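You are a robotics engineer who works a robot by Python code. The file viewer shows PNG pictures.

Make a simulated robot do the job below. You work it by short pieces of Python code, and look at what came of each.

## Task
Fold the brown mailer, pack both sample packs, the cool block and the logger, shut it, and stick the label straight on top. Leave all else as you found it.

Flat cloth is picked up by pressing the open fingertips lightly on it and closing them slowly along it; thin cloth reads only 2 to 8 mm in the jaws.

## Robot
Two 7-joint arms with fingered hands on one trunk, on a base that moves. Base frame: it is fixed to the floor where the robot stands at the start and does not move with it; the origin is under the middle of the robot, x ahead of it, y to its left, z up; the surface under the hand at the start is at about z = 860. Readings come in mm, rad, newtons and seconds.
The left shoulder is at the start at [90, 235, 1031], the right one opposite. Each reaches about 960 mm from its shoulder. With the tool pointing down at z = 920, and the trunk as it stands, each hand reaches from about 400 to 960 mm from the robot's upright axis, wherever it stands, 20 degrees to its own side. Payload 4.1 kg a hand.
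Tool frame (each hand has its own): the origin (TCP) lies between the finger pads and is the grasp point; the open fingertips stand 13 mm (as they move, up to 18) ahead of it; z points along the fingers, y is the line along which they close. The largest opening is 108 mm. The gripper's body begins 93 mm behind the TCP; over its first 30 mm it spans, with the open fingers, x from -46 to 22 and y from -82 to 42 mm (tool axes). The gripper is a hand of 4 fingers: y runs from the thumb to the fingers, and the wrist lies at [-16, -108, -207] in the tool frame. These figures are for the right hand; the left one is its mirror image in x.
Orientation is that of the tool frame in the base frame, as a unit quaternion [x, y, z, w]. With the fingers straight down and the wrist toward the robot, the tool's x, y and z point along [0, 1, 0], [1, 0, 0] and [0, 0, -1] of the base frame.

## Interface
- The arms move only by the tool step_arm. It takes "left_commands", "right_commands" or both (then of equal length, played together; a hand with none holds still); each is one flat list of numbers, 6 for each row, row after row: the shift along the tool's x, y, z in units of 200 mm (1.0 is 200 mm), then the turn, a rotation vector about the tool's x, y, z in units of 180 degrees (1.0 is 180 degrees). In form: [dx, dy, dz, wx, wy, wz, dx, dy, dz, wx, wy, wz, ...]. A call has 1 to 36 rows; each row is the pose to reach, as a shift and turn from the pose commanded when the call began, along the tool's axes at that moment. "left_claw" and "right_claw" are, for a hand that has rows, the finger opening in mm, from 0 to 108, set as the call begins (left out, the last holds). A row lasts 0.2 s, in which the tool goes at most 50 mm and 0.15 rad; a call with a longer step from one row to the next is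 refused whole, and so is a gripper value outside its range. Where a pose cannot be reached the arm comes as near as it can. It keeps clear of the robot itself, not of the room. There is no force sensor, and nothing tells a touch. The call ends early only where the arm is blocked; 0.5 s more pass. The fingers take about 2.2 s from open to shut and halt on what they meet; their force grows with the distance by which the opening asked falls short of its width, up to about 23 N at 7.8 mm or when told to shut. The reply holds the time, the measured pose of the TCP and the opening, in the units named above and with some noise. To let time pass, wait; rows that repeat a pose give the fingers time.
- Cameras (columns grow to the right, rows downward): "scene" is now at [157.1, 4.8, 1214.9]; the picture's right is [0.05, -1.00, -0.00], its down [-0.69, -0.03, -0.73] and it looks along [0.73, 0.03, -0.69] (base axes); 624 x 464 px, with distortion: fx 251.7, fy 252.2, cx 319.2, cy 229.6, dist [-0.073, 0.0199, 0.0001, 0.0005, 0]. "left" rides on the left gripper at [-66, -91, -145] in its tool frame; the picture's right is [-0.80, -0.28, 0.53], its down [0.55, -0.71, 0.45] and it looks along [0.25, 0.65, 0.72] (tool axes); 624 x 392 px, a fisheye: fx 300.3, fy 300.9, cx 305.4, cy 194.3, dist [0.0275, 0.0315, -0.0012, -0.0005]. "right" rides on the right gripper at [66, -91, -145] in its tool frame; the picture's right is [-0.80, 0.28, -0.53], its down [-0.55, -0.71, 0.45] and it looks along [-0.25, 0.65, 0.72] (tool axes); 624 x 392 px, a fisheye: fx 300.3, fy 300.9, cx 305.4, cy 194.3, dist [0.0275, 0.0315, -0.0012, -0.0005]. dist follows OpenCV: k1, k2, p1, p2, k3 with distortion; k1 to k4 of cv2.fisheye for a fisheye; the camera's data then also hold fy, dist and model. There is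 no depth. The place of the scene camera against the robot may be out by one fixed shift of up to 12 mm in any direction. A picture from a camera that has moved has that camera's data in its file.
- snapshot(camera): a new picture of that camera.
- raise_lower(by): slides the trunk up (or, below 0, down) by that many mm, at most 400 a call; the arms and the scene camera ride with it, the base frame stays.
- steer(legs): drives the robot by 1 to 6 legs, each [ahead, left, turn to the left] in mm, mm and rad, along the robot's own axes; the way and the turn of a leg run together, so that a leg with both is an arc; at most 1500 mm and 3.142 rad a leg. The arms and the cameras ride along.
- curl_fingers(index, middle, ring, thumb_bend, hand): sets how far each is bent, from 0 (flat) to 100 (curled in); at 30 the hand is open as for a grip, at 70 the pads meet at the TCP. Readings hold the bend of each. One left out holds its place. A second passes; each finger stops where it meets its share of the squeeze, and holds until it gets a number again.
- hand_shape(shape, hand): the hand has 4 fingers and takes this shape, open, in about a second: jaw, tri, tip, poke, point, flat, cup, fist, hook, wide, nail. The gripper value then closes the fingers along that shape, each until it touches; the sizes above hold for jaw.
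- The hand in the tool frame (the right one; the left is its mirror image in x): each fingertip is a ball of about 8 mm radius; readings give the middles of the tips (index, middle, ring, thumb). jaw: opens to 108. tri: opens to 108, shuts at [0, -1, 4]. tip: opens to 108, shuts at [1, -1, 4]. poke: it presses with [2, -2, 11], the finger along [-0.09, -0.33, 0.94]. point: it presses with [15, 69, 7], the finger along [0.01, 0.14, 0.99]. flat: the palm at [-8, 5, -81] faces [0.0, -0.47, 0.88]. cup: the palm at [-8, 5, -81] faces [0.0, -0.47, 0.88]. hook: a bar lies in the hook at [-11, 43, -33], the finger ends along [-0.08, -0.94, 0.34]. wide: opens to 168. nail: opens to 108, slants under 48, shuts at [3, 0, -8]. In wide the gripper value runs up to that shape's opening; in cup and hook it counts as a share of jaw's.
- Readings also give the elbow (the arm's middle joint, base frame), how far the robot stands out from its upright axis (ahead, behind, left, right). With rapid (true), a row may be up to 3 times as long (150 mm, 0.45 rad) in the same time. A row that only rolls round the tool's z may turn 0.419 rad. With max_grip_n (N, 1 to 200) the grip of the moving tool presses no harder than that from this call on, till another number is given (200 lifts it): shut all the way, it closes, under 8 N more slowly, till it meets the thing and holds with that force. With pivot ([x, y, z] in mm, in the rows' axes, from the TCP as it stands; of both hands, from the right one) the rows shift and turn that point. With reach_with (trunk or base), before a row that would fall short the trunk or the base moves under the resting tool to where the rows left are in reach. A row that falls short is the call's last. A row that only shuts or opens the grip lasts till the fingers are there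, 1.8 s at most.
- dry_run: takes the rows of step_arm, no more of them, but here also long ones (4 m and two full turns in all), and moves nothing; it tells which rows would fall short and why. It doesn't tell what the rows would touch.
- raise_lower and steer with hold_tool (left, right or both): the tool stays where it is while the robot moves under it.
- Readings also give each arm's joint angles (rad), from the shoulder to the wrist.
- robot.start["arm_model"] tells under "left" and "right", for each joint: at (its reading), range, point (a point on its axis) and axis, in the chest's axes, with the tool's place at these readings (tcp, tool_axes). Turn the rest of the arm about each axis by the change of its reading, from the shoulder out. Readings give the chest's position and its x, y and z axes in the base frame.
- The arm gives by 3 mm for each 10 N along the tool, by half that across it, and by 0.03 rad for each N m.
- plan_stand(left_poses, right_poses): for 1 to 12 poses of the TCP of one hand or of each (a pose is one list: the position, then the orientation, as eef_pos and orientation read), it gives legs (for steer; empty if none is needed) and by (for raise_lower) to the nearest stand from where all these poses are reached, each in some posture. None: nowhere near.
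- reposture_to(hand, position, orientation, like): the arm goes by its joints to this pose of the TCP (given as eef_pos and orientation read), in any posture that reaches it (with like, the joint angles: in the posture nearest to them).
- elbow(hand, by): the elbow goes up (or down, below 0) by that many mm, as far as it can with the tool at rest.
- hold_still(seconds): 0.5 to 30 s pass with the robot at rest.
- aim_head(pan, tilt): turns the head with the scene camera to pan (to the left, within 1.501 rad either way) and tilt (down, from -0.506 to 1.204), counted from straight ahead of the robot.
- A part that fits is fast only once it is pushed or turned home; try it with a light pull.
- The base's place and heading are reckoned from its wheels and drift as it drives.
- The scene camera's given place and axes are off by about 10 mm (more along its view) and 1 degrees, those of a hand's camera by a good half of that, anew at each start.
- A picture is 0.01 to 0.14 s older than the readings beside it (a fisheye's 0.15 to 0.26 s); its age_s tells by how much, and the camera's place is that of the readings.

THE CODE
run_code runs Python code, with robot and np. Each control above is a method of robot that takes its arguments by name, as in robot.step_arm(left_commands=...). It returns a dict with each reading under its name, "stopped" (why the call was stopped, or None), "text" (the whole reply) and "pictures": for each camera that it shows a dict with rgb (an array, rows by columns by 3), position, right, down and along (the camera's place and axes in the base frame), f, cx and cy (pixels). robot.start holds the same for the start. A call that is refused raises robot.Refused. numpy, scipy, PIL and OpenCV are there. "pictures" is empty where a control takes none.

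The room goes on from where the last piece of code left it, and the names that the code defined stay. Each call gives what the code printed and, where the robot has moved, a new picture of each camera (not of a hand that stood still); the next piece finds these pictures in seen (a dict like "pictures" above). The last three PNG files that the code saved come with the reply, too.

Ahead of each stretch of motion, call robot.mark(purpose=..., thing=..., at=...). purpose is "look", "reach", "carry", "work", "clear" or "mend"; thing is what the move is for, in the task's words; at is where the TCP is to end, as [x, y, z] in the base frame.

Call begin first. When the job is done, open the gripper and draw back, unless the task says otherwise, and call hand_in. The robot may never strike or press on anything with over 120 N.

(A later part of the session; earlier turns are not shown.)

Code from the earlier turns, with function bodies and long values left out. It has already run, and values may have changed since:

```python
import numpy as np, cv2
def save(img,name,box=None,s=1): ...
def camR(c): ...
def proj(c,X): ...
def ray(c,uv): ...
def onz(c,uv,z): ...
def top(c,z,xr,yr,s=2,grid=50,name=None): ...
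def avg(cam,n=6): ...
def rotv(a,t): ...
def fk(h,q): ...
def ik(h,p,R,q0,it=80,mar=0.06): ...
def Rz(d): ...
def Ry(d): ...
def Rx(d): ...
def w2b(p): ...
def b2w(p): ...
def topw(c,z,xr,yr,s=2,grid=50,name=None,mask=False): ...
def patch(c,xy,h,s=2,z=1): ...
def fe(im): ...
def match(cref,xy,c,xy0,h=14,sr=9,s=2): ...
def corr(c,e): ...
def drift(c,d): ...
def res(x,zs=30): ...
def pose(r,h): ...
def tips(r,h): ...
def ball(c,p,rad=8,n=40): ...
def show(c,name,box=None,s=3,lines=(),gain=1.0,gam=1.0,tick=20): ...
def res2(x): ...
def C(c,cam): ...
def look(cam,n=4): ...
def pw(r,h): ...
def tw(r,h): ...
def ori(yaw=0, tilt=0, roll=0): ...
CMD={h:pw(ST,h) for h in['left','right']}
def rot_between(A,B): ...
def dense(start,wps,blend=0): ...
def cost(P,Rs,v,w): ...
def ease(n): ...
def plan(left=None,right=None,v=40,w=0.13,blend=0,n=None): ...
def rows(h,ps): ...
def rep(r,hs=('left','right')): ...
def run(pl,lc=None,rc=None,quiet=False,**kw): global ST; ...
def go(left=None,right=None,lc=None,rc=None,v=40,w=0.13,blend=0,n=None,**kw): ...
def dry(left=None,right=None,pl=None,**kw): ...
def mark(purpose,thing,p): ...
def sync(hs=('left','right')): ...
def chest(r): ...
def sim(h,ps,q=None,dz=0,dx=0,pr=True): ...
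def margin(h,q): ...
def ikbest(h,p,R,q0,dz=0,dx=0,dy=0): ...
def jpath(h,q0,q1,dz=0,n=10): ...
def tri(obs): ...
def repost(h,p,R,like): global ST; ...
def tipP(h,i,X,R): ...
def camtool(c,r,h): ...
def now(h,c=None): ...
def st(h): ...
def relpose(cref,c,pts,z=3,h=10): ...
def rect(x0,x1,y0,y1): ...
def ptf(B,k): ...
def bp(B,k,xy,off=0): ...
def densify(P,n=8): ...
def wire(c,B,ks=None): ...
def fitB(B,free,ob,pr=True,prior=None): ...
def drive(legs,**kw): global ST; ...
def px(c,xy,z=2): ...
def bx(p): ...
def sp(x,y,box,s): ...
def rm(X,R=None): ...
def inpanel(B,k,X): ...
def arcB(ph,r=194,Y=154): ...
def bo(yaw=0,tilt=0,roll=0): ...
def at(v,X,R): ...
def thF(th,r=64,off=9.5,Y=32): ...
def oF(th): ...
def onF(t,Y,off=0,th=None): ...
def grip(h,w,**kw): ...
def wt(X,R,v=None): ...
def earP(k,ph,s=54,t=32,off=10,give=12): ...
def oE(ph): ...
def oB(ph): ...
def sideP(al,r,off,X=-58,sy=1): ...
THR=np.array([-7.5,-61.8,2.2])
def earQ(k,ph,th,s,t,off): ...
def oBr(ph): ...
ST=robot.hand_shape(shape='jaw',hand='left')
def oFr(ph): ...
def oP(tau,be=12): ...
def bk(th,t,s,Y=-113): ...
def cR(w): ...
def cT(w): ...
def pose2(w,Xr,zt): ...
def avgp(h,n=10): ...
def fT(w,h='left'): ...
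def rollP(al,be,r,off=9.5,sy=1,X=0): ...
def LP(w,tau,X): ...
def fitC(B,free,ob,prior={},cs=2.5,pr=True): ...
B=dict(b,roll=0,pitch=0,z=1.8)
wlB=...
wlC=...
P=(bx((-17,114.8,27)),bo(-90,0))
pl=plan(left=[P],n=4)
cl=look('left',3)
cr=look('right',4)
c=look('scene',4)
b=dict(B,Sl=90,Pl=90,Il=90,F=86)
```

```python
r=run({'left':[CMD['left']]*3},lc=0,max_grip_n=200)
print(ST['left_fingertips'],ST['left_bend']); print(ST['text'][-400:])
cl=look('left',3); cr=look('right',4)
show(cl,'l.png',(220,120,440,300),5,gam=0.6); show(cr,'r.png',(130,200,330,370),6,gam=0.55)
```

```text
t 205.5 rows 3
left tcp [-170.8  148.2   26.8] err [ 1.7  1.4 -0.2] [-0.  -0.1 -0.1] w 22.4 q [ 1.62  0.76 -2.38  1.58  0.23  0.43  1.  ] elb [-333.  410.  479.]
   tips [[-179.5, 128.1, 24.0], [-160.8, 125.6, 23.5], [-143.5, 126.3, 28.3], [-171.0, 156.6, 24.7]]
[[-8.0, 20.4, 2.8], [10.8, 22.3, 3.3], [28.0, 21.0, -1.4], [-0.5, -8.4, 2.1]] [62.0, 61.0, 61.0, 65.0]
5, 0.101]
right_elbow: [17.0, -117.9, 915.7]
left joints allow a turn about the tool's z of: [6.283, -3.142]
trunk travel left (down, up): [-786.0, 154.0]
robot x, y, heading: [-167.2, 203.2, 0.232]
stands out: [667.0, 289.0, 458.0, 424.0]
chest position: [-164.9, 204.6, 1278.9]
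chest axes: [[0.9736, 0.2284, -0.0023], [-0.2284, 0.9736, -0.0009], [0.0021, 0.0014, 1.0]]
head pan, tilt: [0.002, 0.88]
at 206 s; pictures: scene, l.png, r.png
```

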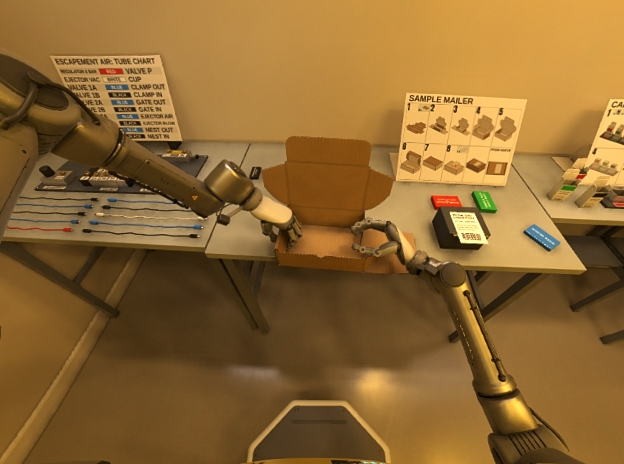

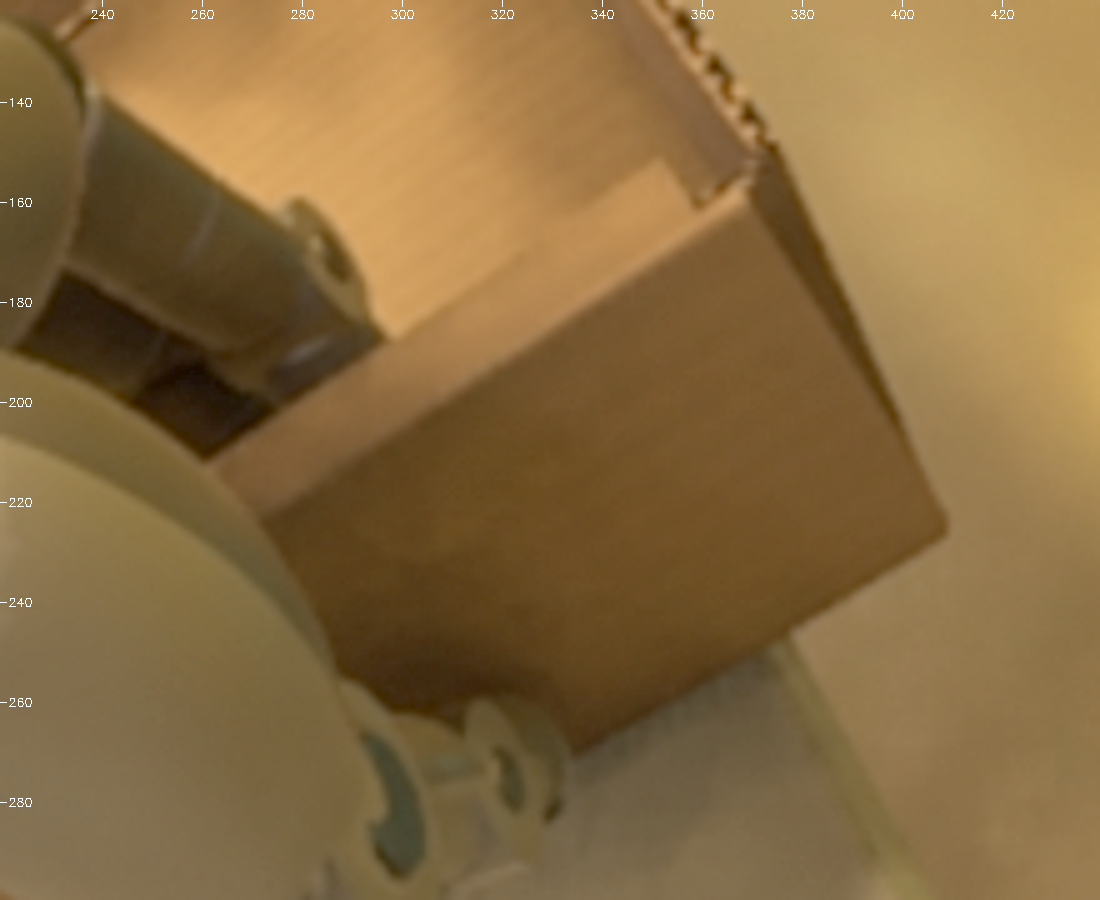

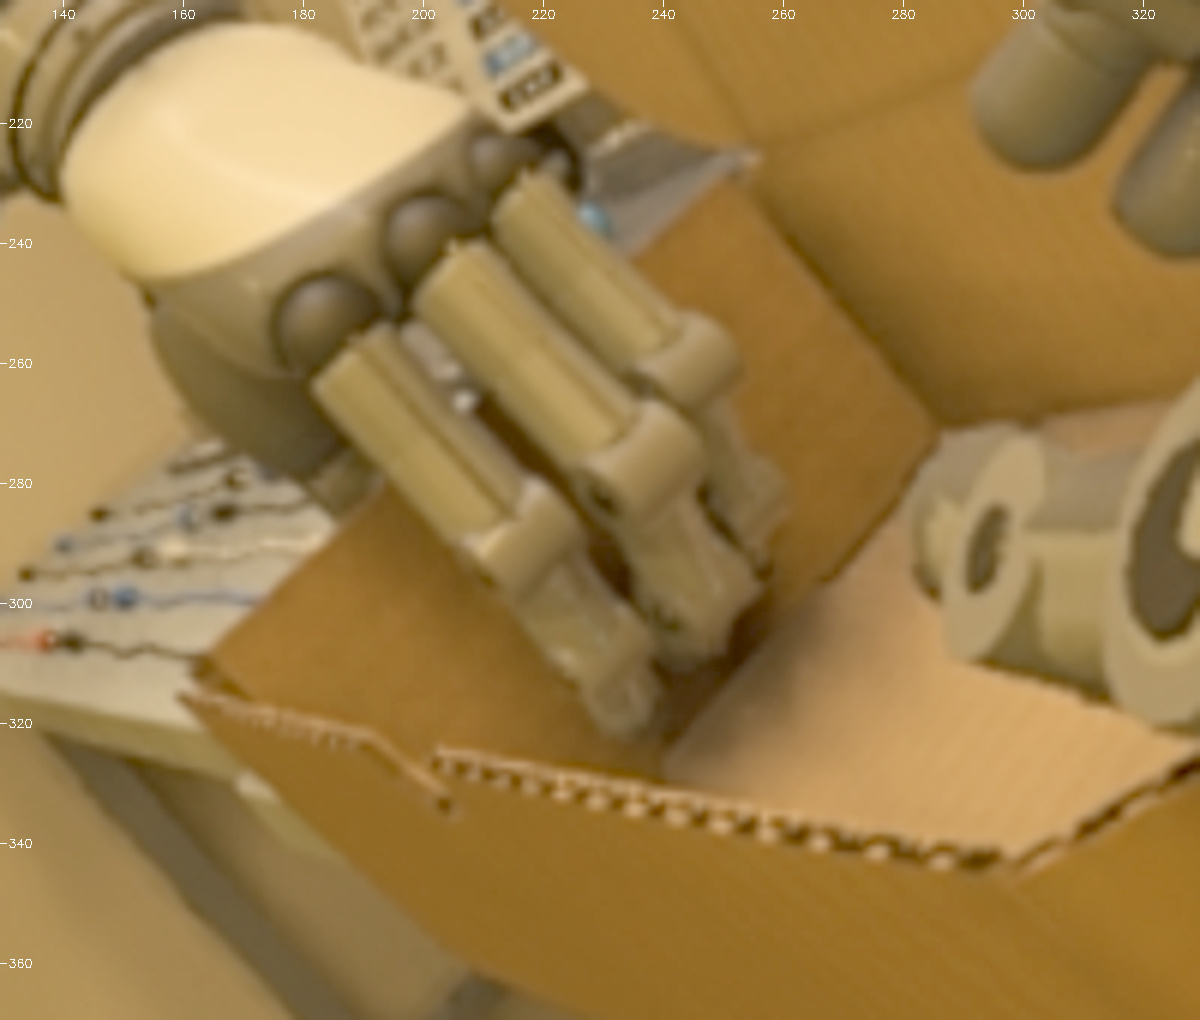

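```python
cr=look('right',8); c=look('scene',8); cl=look('left',4)
ob=[(c,'L',(303,107),(285.0,161.3)),(c,'L',(303,-107),(369.6,166)),(c,'F',(-152.5,114.7),(276,251.8)),(c,'F',(-77,114.7),(279,264.8)),(c,'F',(-77,-114.7),(362.5,271.3)),
(cr,'F',(-152.5,-114.7),(298,343.5)),(cr,'F',(-152.5,114.7),(160,315.5)),(cr,'F',(-152.5,-10.5),(202.5,324.5)),(cr,'B',(154,114.7),(253.5,228)),(cr,'Pl',(-75.5,199.8),(164,309.5)),(cr,'Pl',(75.5,199.8),(251.5,231)),(cr,'Il',(72,271.8),(285.5,272)),
(cl,'Sl',(-79.5,118),(409,225)),(cl,'Sl',(-79.5,193.5),(369,158)),(cl,'Pl',(-75.5,199.8),(352,152)),(cl,'F',(-152.5,114.7),(373,148))]
b=fitC(dict(B,B=86,F=86,Sl=90,Pl=90,Il=85),['x','y','a','B','F','Sl','Pl','Il'],ob,dict(Pl=15,Il=15,Sl=2))
show(cr,'r.png',(220,250,310,335),12,gam=0.55,tick=10)
L=wire(cr,b,['base'])+[(wire(cr,dict(b,Sl=90,Pl=90,Il=90),['Il'])[0],(255,0,255)),(wire(cr,dict(b,Sl=90,Pl=90,Il=83),['Il'])[0],(0,255,0))]
show(cr,'r2.png',(220,250,310,335),12,L,gam=0.55,tick=10)
show(c,'s.png',(265,200,325,275),14,gam=0.6,tick=10)
```

```text
{'x': -159.9, 'y': 30.0, 'a': -2.1, 'B': 87.1, 'F': 84.8, 'Sl': 89.8, 'Pl': 67.3, 'Il': 107.8} z 1.8 cam [('scene', array([-0.4,  0.9, -1. ])), ('right', array([2.1, 1.3, 2.9])), ('left', array([-1.6, -2.6, -1.2]))] res [-0.5  0.2  0.   0.1 -0.2 -0.3  0.8  0.2 -0.1 -0.  -0.5 -2.2 -0.6  0.8 -0.2  1.5  2.1  0.5 -0.  -0.3  1.9 -1.2  0.4  1.7  3.2 -2.4 -1.3  0.4  0.6  0.3 -0.3 -0. ]
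at 206 s; pictures: r.png, r2.png, s.png
```

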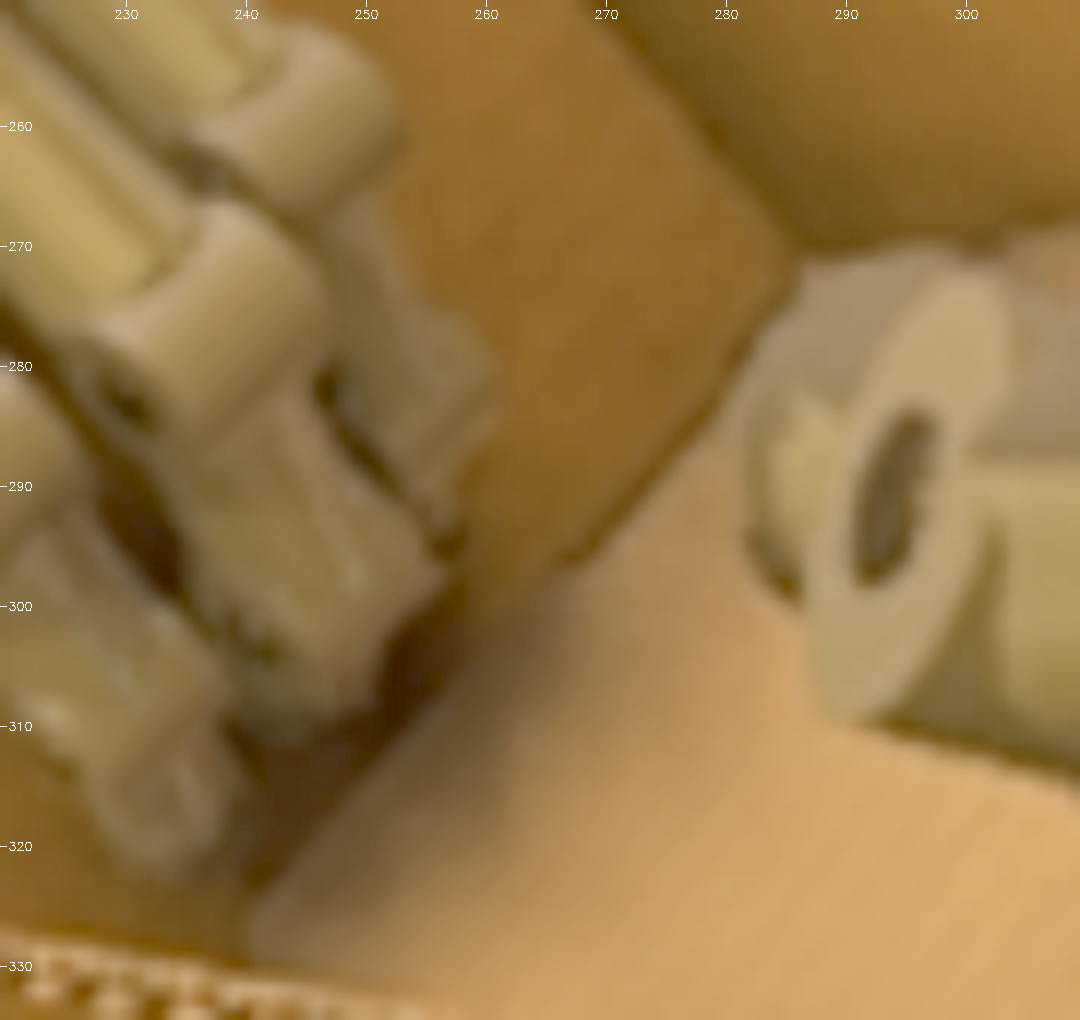

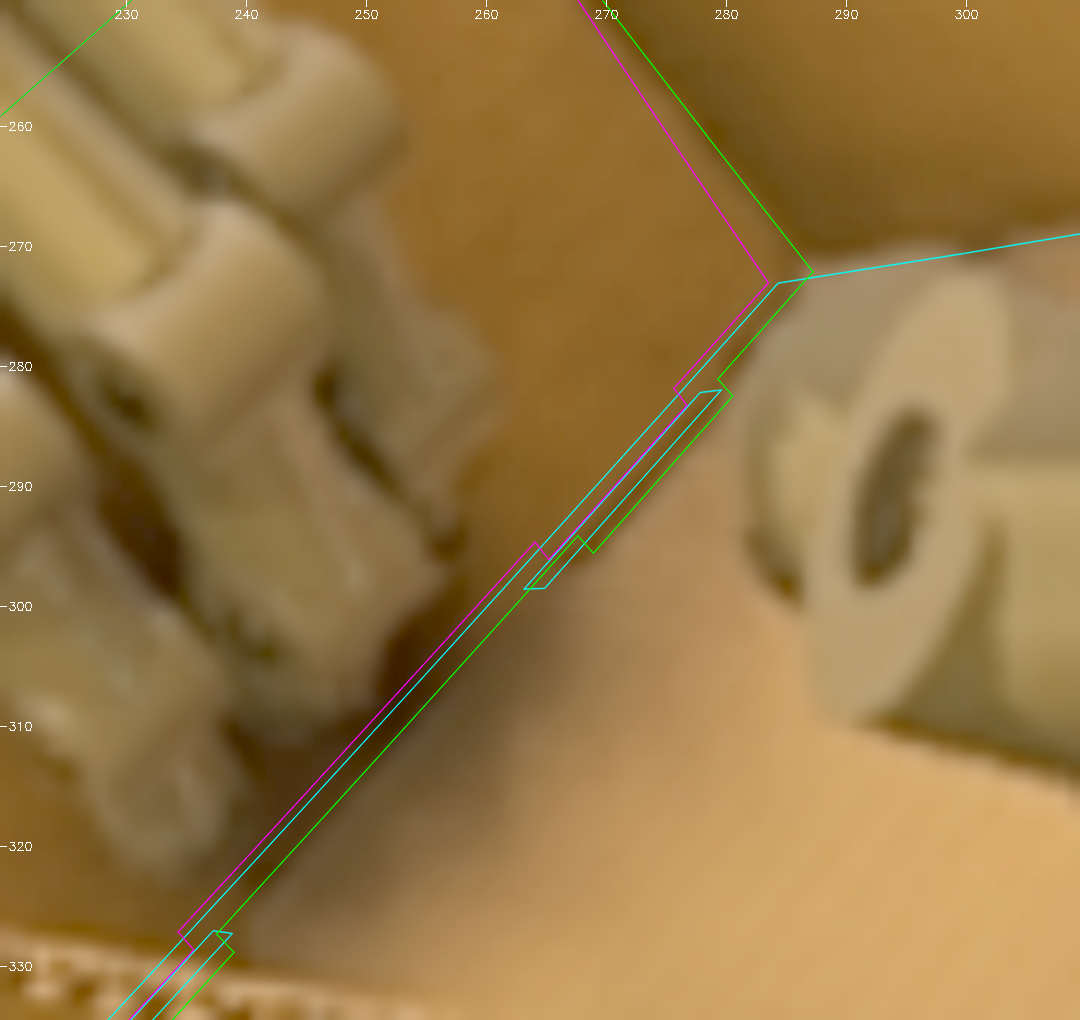

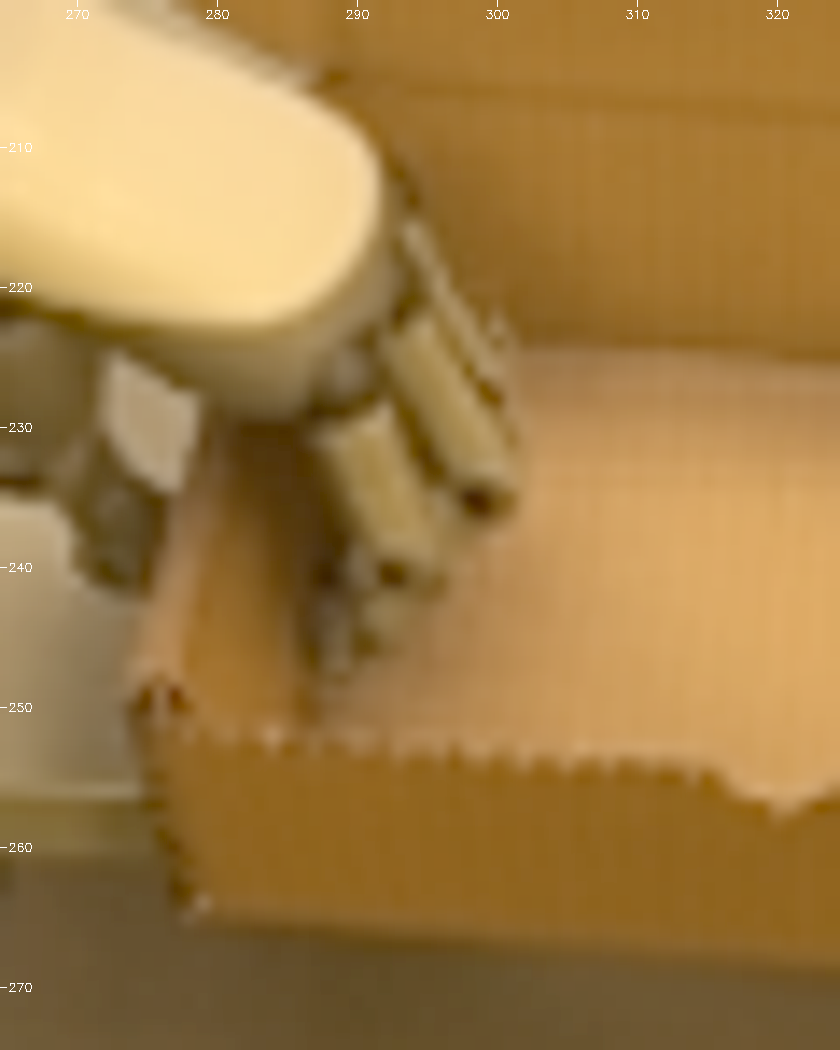

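```python
pv=np.array([0,6,3.]); p0,R0=CMD['left']; pc=p0+R0@pv
R1=bo(-90,7); P1=(pc-R1@pv,R1)
pl=plan(left=[P1],n=3); pl['left']+=[pl['left'][-1]]*2
r=run(pl,lc=0)
print(ST['left_fingertips'],ST['left_bend'])
cl=look('left',3); cr=look('right',6)
show(cl,'l.png',(220,120,440,300),5,gam=0.6); show(cr,'r.png',(220,250,310,335),12,gam=0.55,tick=10)
```

```text
t 207.1 rows 5
left tcp [-170.6  147.7   26.3] err [1.9 0.6 0.1] [ 0.1 -0.3 -0.1] w 17.1 q [ 1.54  0.81 -2.3   1.57  0.28  0.5   0.89] elb [-342.  435.  457.]
   tips [[-179.8, 131.4, 24.8], [-161.8, 129.6, 26.6], [-143.9, 129.4, 28.6], [-172.7, 151.1, 25.4]]
[[-8.7, 16.3, 3.4], [9.4, 17.7, 1.9], [27.3, 17.5, -0.1], [-2.2, -3.4, 0.5]] [65.0, 64.0, 63.0, 75.0]
at 207 s; pictures: scene, left, l.png, r.png
```

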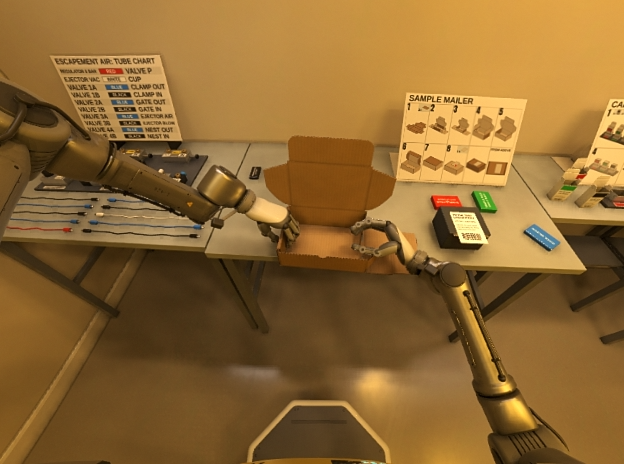

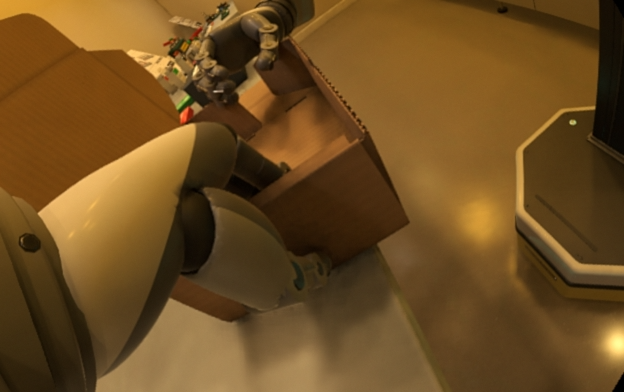

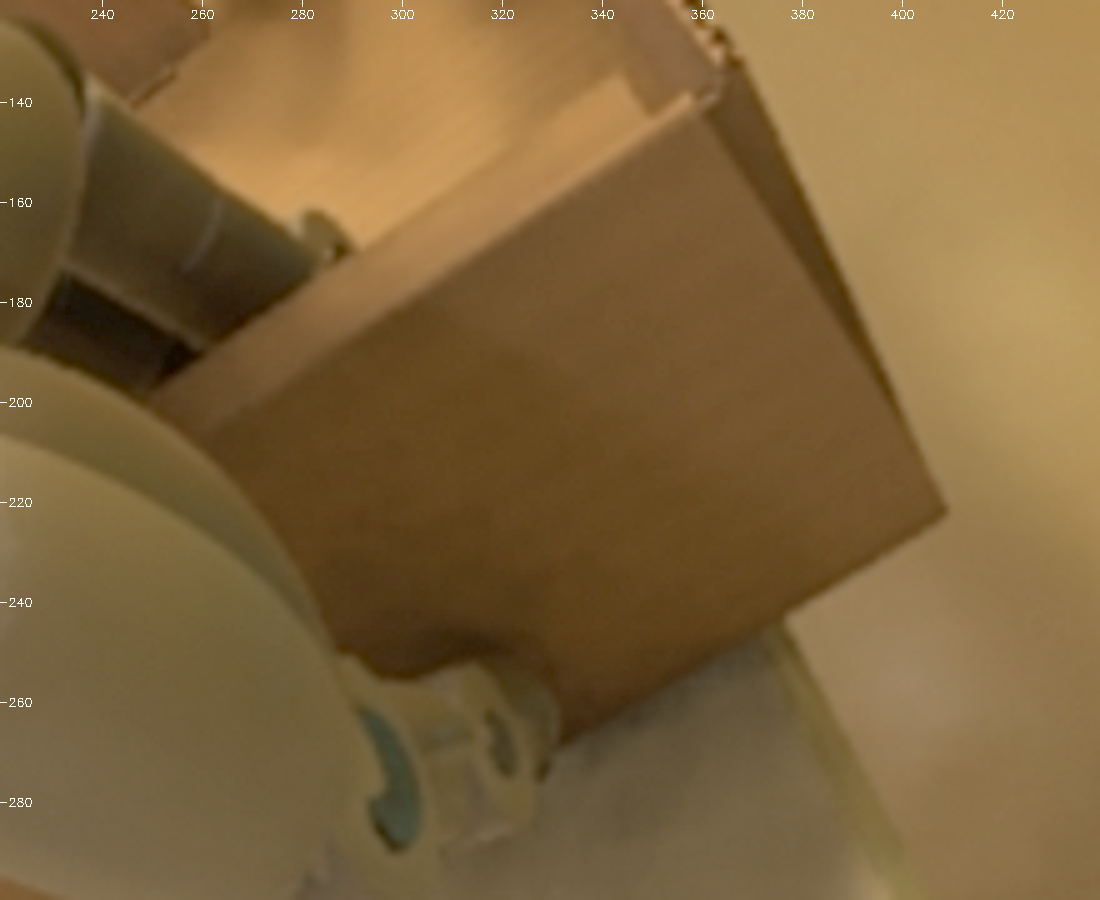

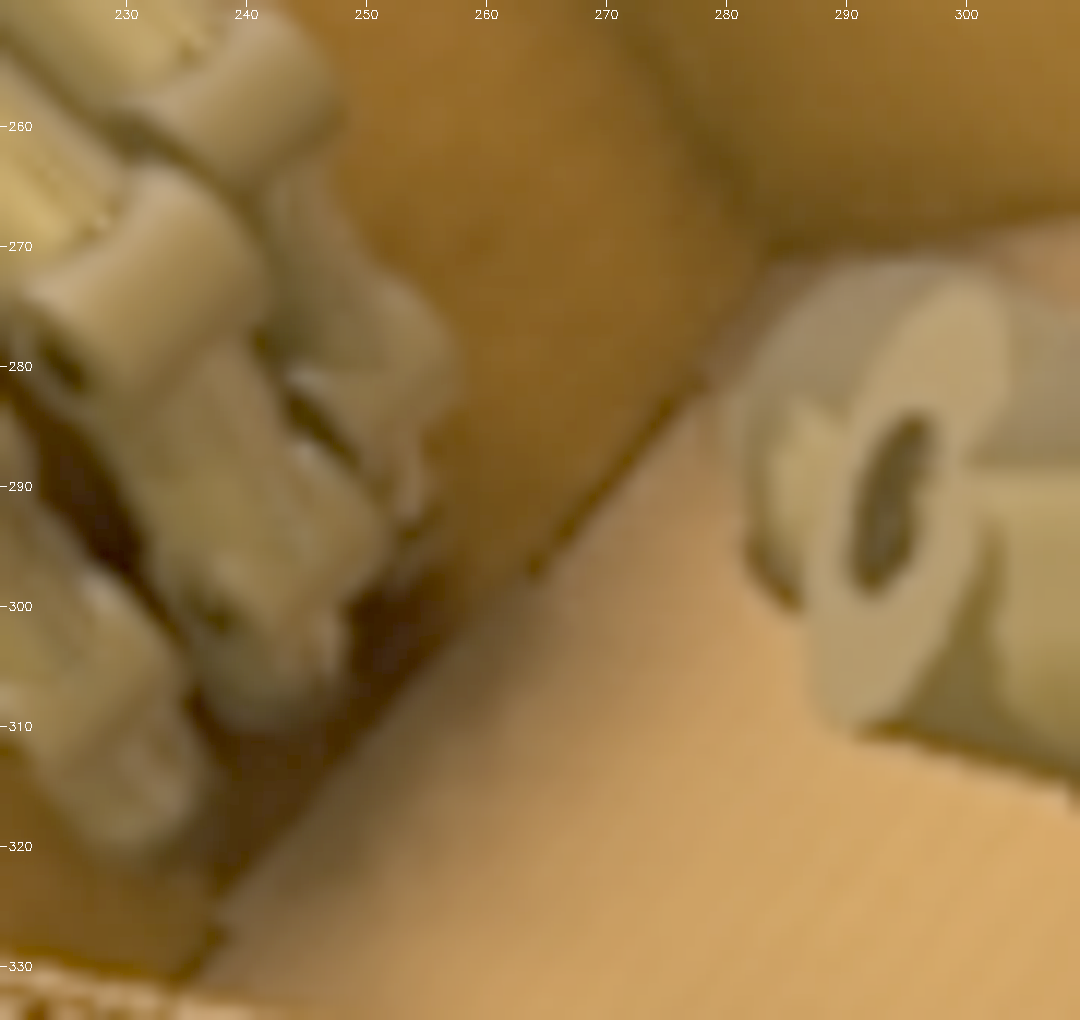

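```python
print(ST.keys()); print(ST['text'])
R2=bo(-90,-3); P2=(pc-R2@pv+[0,0,-1.5],R2)
pl=plan(left=[P2],n=3); pl['left']+=[pl['left'][-1]]*1
r=run(pl,lc=0)
print(ST['text'])
cl=look('left',3); cr=look('right',6)
show(cl,'l.png',(220,120,440,300),5,gam=0.6); show(cr,'r.png',(220,250,310,335),12,gam=0.55,tick=10)
```

```text
dict_keys(['stopped', 'text', 'time', 'left_eef_pos', 'left_orientation', 'left_gripper_width', 'left_shape', 'left_bend', 'left_fingertips', 'left_joint angles', 'left_elbow', 'right_eef_pos', 'right_orientation', 'right_gripper_width', 'right_shape', 'right_bend', 'right_fingertips', 'right_joint angles', 'right_elbow', "left joints allow a turn about the tool's z of", 'trunk travel left (down, up)', 'robot x, y, heading', 'stands out', 'chest position', 'chest axes', 'head pan, tilt', 'pictures'])
time: 207.1
left_eef_pos: [385.0, 441.7, 886.3]
left_orientation: [0.995, 0.074, 0.007, 0.06]
left_gripper_width: 17.1
left_shape: jaw
left_bend: [65.0, 64.0, 63.0, 75.0]
left_fingertips: [[-8.7, 16.3, 3.4], [9.4, 17.7, 1.9], [27.3, 17.5, -0.1], [-2.2, -3.4, 0.5]]
left_joint angles: [1.538, 0.812, -2.297, 1.567, 0.279, 0.501, 0.892]
left_elbow: [164.5, 693.3, 1316.6]
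right_eef_pos: [400.0, 239.9, 944.5]
right_orientation: [0.401, 0.664, 0.49, -0.399]
right_gripper_width: 30.9
right_shape: jaw
right_bend: [57.0, 58.0, 58.0, 59.0]
right_fingertips: [[8.7, 23.8, 4.5], [-8.4, 24.1, 3.9], [-25.9, 24.9, 0.0], [-0.4, -20.0, 2.4]]
right_joint angles: [0.01, 0.319, -0.148, 1.96, 1.525, -0.665, 0.103]
right_elbow: [17.0, -117.9, 915.7]
left joints allow a turn about the tool's z of: [6.283, -3.142]
trunk travel left (down, up): [-786.0, 154.0]
robot x, y, heading: [-167.1, 203.2, 0.232]
stands out: [670.0, 289.0, 485.0, 423.0]
chest position: [-164.9, 204.8, 1278.5]
chest axes: [[0.9736, 0.2284, -0.0024], [-0.2284, 0.9736, -0.0011], [0.002, 0.0016, 1.0]]
head pan, tilt: [0.002, 0.88]
t 208.4 rows 4
left tcp [-171.3  147.5   24. ] err [ 1.2  0.9 -1.8] [-0.5 -0.3 -0. ] w 13.7 q [ 1.66  0.73 -2.42  1.6   0.25  0.41  1.01] elb [-325.  397.  490.]
   tips [[-180.5, 131.7, 19.8], [-162.5, 130.4, 20.3], [-143.8, 130.0, 25.3], [-173.1, 151.6, 22.0]]
time: 208.4
left_eef_pos: [384.3, 441.4, 884.0]
left_orientation: [0.997, 0.075, 0.001, -0.022]
left_gripper_width: 13.7
left_shape: jaw
left_bend: [65.0, 65.0, 64.0, 73.0]
left_fingertips: [[-8.7, 16.3, 3.4], [9.4, 17.0, 3.0], [28.1, 16.5, -1.9], [-1.9, -3.9, 2.2]]
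left_joint angles: [1.658, 0.726, -2.421, 1.597, 0.251, 0.41, 1.011]
left_elbow: [188.0, 658.7, 1350.4]
right_eef_pos: [399.9, 239.7, 944.6]
right_orientation: [0.401, 0.663, 0.489, -0.4]
right_gripper_width: 30.9
right_shape: jaw
right_bend: [57.0, 58.0, 58.0, 59.0]
right_fingertips: [[8.7, 23.8, 4.5], [-8.4, 24.1, 3.9], [-25.9, 24.9, 0.0], [-0.4, -20.0, 2.4]]
right_joint angles: [0.01, 0.321, -0.15, 1.96, 1.522, -0.665, 0.106]
right_elbow: [17.0, -117.9, 915.7]
left joints allow a turn about the tool's z of: [6.283, -3.142]
trunk travel left (down, up): [-786.0, 154.0]
robot x, y, heading: [-167.2, 203.2, 0.232]
stands out: [665.0, 289.0, 442.0, 424.0]
chest position: [-165.2, 204.4, 1278.5]
chest axes: [[0.9736, 0.2284, -0.0021], [-0.2284, 0.9736, -0.0009], [0.0018, 0.0013, 1.0]]
head pan, tilt: [0.002, 0.88]
at 208 s; pictures: scene, left, l.png, r.png
```

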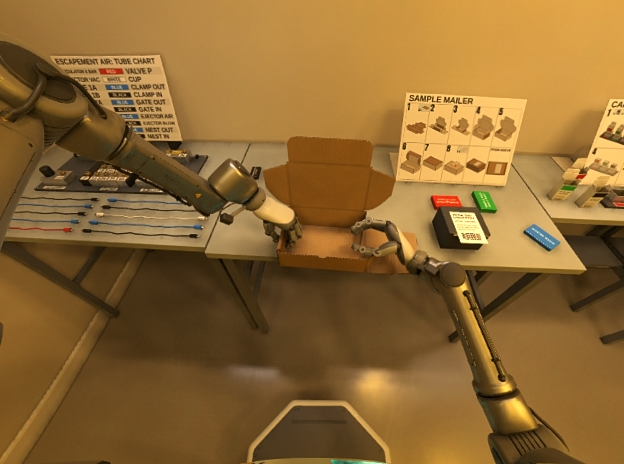

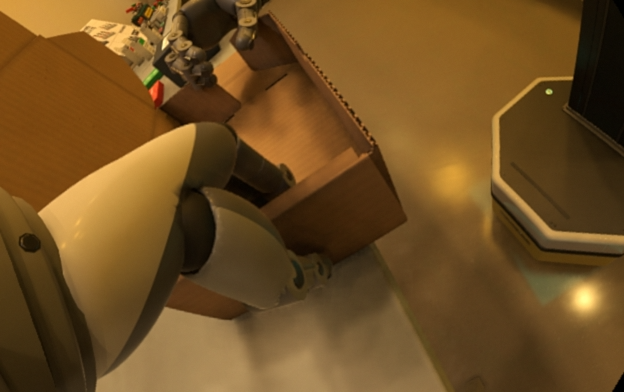

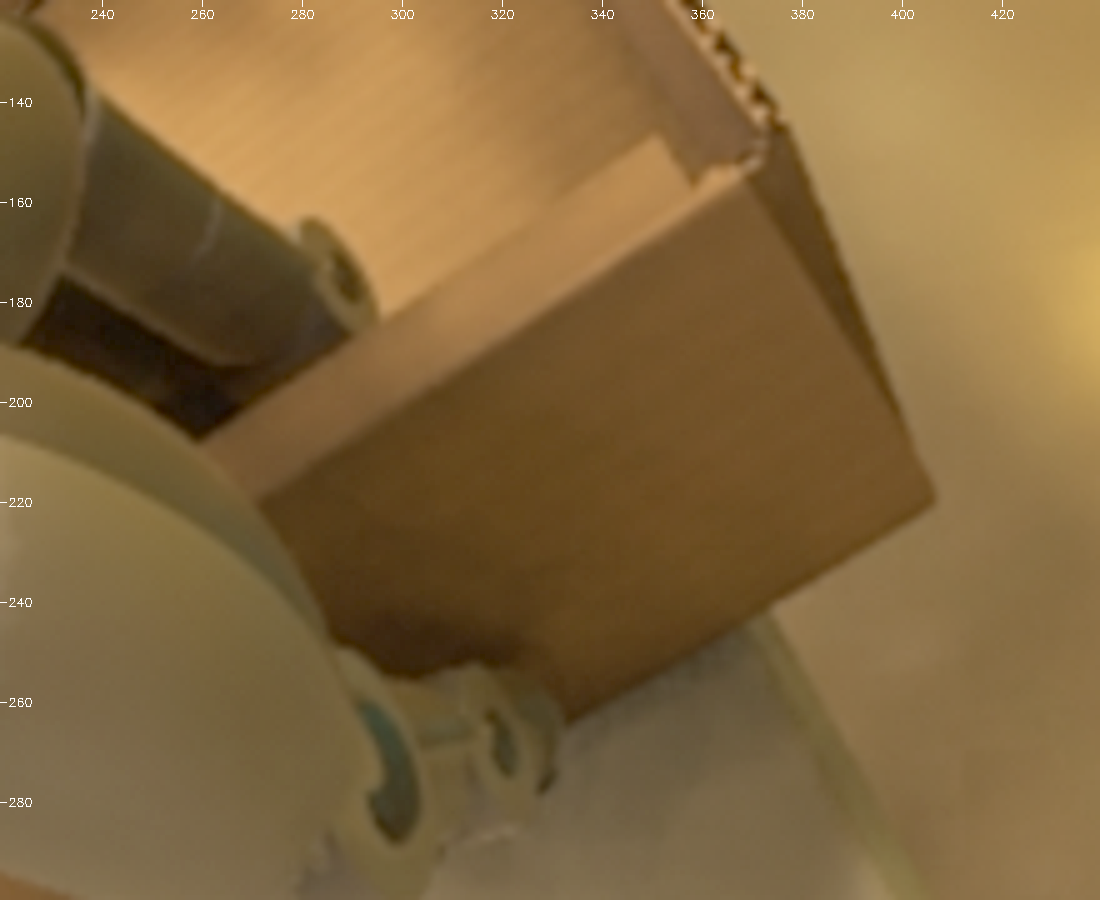

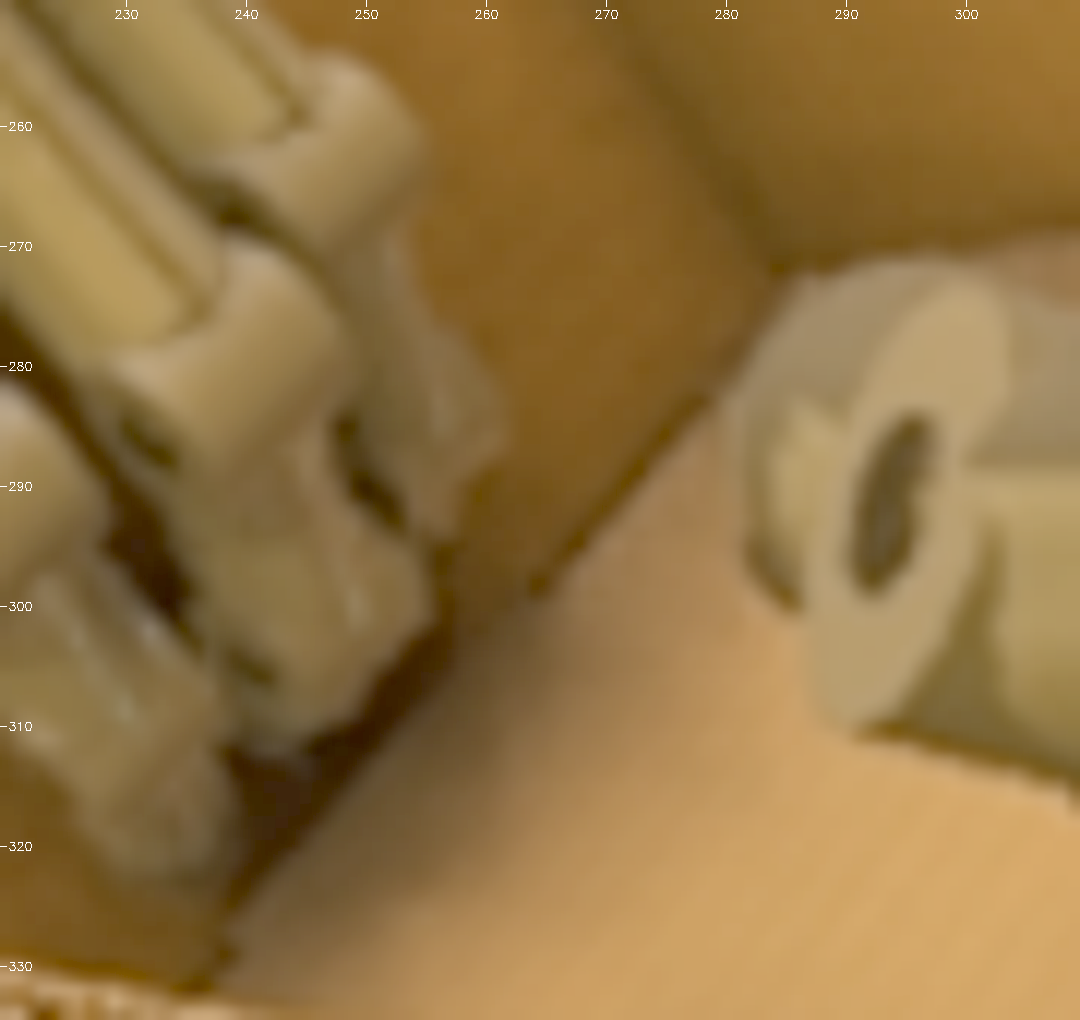

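```python
p,R=CMD['right']
wq=[(p+[1,8,2],R),(p+[2,21,3],R),(p+[2,20,22],R),(p+[0,-10,55],R)]
mark('clear','right ears of the mailer',wq[-1][0])
r=go(right=wq,v=14,rc=34)
cl=look('left',3); cr=look('right',3); c=look('scene',4)
b=dict(B,Sl=90,Pl=90,Il=90,F=86,B=86,EFr=90,y=27.5)
show(cl,'l.png',(100,0,420,260),3.6,wire(cl,b,['F','EFr','EBr','base']),gam=0.6); show(c,'s.png',(220,110,440,300),5,wire(c,b,['base','B','F','L','T','Sl','EFr','Ir']))
```

```text
t 211.0 rows 7
right tcp [-194.8  -66.1  137.1] err [-1.2 -1.5  2.2] [0.6 0.1 0.1] w 33.6 q [ 0.01  0.35 -0.13  2.09  1.43 -0.67  0.29] elb [-635. -353.   60.]
   tips [[-175.0, -59.5, 152.2], [-168.0, -62.1, 136.2], [-161.6, -71.1, 119.6], [-218.5, -64.1, 126.4]]
at 211 s; pictures: scene, right, l.png, s.png
```

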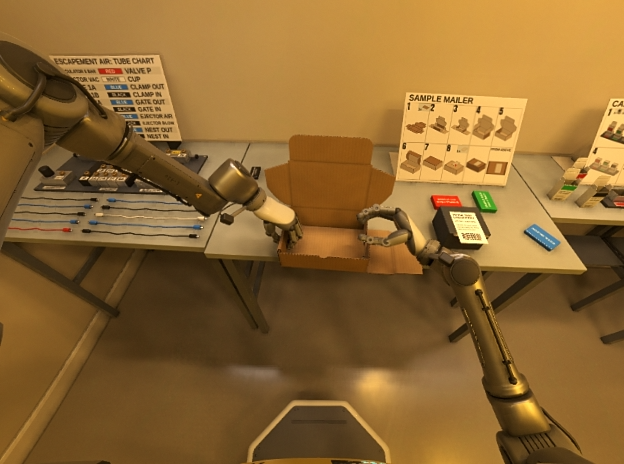

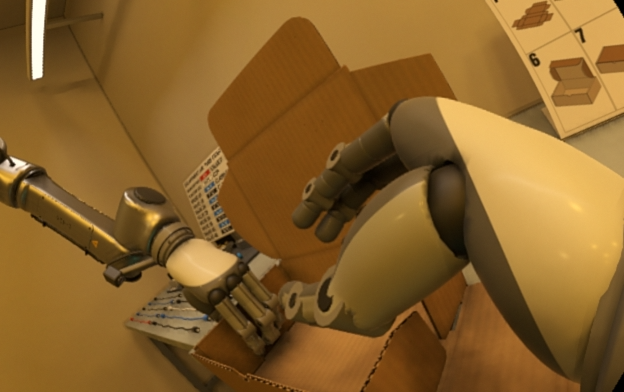

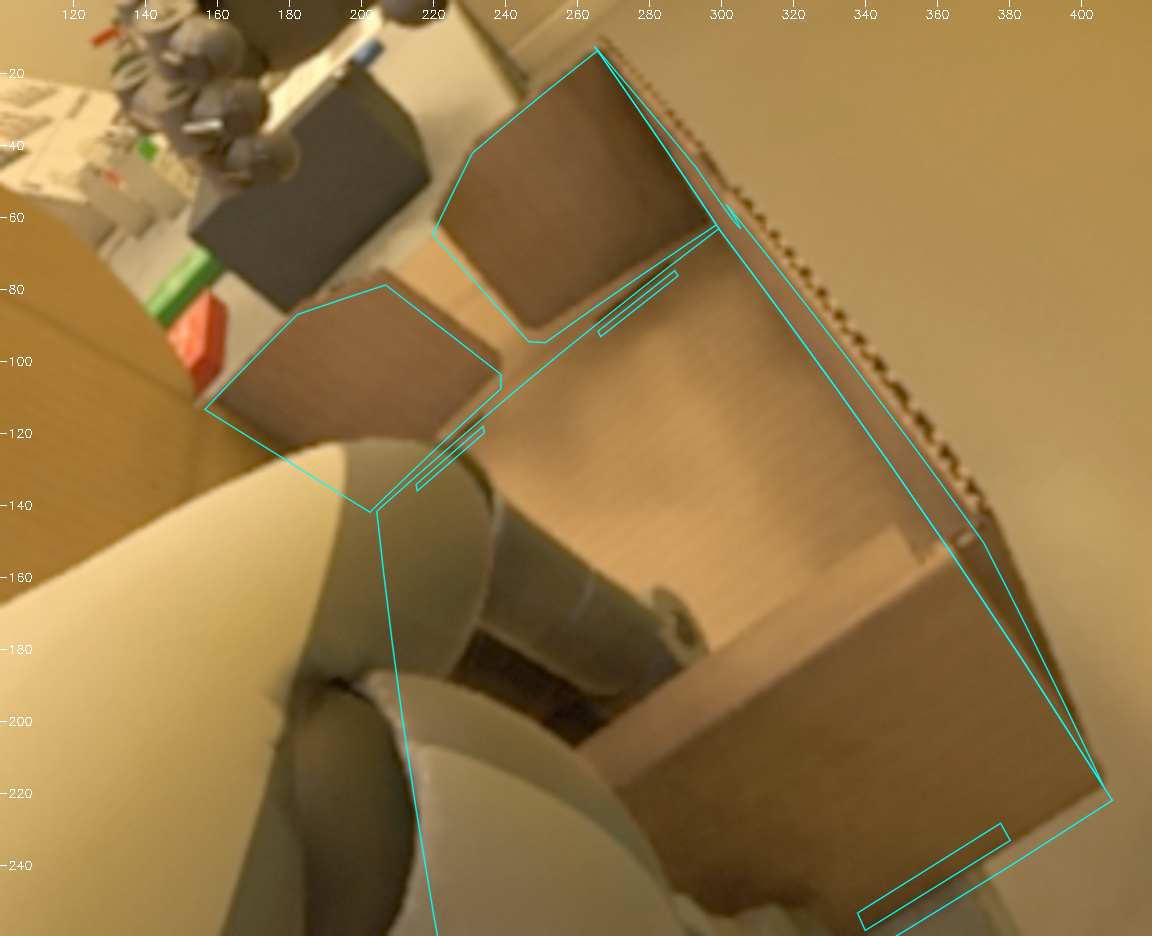

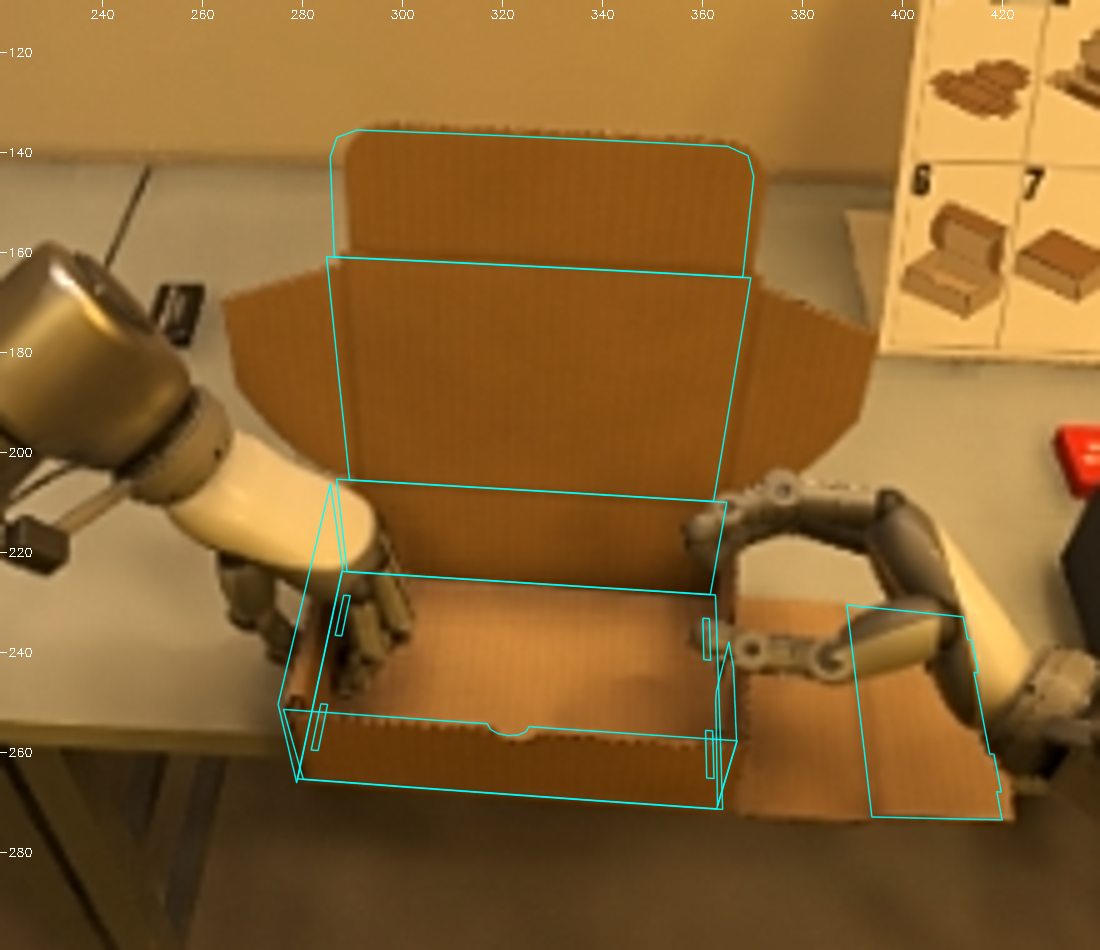

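```python
B.update(Sl=90,Pl=90,Il=90,F=85,B=85,EFr=89,EBr=91,EFl=90,EBl=90,y=23.5)
p,R=CMD['left']
Pl_=(p+[-7,112,0.5],ori(-90+0.5,0))
B0=dict(B); B.update(x=-169,y=135.5,a=0.3)
Rr=bo(70,45)
wr=[wt((-235,-135,105),bo(25,30,45),THR),wt(bx((-56,-300,50)),Rr,THR)]
pl=plan(left=[Pl_],right=wr,v=40,w=0.14,blend=20); sim('right',pl['right']); r=dry(pl=pl)
for p,R in pl['right']: print(p.round(),'wr',(p+R@[-16,-108,-207]).round(),'cam',(p+R@[66,-91,-145]).round(),'ring',(p+R@[-28,55,0]).round(),'th',(p+R@[-6,-55,2]).round())
```

```text
right worst 0.1 q [ 0.09  0.61 -0.1   2.05  1.72 -0.93 -0.92] elbow [-600. -437.  108.]
12 every row is in reach
left fingertips at the last pose, as now bent (base frame): [[351.0, 532.0, 881.0], [368.0, 534.0, 883.0], [386.0, 538.0, 886.0], [354.0, 553.0, 883.0]]
right fingertips at the last pose, as now bent (base frame): [[383.0, 189.0, 969.0], [401.0, 187.0, 970.0], [419.0, 181.0, 973.0], [388.0, 151.0, 935.0]]
[-193.  -68.  135.] wr [-296. -278.  130.] cam [-307. -199.  196.] ring [-132.  -72.  130.] th [-243.  -70.  110.]
[-193.  -76.  137.] wr [-290. -289.  143.] cam [-306. -204.  202.] ring [-131.  -78.  134.] th [-241.  -81.  109.]
[-193.  -86.  138.] wr [-283. -301.  161.] cam [-306. -211.  209.] ring [-131.  -86.  140.] th [-238.  -96.  108.]
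[-192.  -96.  140.] wr [-276. -311.  179.] cam [-306. -218.  216.] ring [-131.  -93.  145.] th [-235. -111.  108.]
[-192. -106.  141.] wr [-271. -319.  197.] cam [-306. -224.  223.] ring [-131. -100.  150.] th [-232. -125.  109.]
[-194. -111.  137.] wr [-270. -324.  200.] cam [-311. -229.  216.] ring [-134. -103.  151.] th [-230. -135.  103.]
[-198. -114.  129.] wr [-271. -327.  193.] cam [-317. -234.  200.] ring [-141. -101.  149.] th [-230. -140.   92.]
[-203. -116.  121.] wr [-272. -330.  185.] cam [-323. -239.  184.] ring [-149. -100.  146.] th [-228. -145.   82.]
[-207. -118.  112.] wr [-273. -333.  178.] cam [-328. -245.  167.] ring [-157.  -98.  143.] th [-227. -150.   72.]
[-211. -120.  104.] wr [-275. -335.  172.] cam [-332. -251.  151.] ring [-166.  -97.  139.] th [-225. -155.   64.]
[-215. -122.   98.] wr [-276. -337.  167.] cam [-334. -255.  139.] ring [-173.  -96.  136.] th [-224. -158.   58.]
[-216. -123.   95.] wr [-276. -338.  165.] cam [-335. -257.  133.] ring [-177.  -95.  134.] th [-223. -160.   55.]
at 211 s; pictures: scene
```

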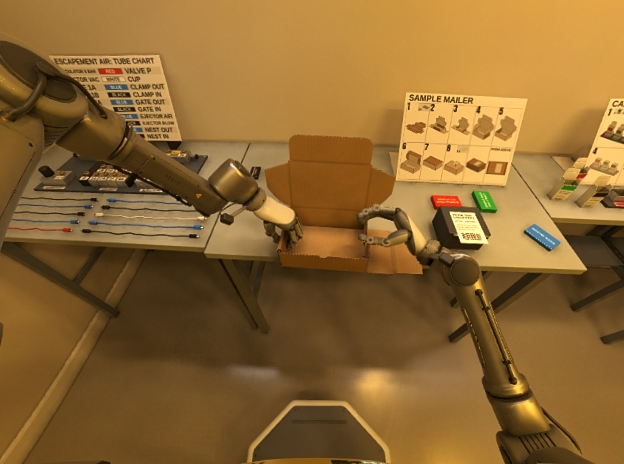

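```python
mark('carry','mailer, clear of the label dispenser',Pl_[0])
r=run(pl,rc=108,max_grip_n=200)
r=run({'left':[CMD['left']]*3},lc=34)
cl=look('left',3); cr=look('right',4); c=look('scene',4)
show(cl,'l.png',(100,0,460,330),3.2,wire(cl,B,['F','Sl','Il','base']),gam=0.6); show(cr,'r.png',None,2,wire(cr,B,['F','base','Sr','Ir','EFr']),gam=0.6);show(c,'s.png',(190,110,410,300),5,wire(c,B,['base','B','F','L','T','Sl','EFr','Ir']))
print(ST['left_fingertips'])
```

```text
t 213.9 rows 12
left tcp [-177.6  256.4   28.1] err [ 1.9 -2.2  1.8] [-0.2 -0.1  0.1] w 13.0 q [ 1.5   0.99 -2.29  1.53 -0.04  0.56  1.08] elb [-377.  494.  468.]
   tips [[-186.3, 239.1, 24.8], [-167.6, 240.3, 25.9], [-150.8, 240.2, 29.4], [-179.8, 259.2, 26.2]]
right tcp [-215.2 -121.4   94.4] err [ 1.   1.2 -0.9] [ 0.7 -0.2  0. ] w 105.3 q [ 0.07  0.59 -0.09  2.05  1.73 -0.94 -0.94] elb [-603. -433.  107.]
   tips [[-208.2, -75.4, 135.5], [-190.5, -81.1, 136.1], [-174.6, -90.1, 138.6], [-222.0, -162.2, 48.9]]
t 216.4 rows 3
left tcp [-179.3  258.9   27.3] err [0.3 0.3 1. ] [-0.2 -0.1  0.1] w 35.2 q [ 1.5   0.99 -2.29  1.53 -0.04  0.56  1.08] elb [-380.  494.  468.]
   tips [[-188.1, 233.6, 23.1], [-168.7, 234.5, 23.2], [-151.7, 234.0, 27.3], [-177.5, 283.9, 24.2]]
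[[-9.1, 25.2, 4.3], [10.3, 24.5, 4.2], [27.3, 25.2, 0.1], [2.0, -25.0, 3.0]]
at 216 s; pictures: scene, right, left, l.png, r.png, s.png
```

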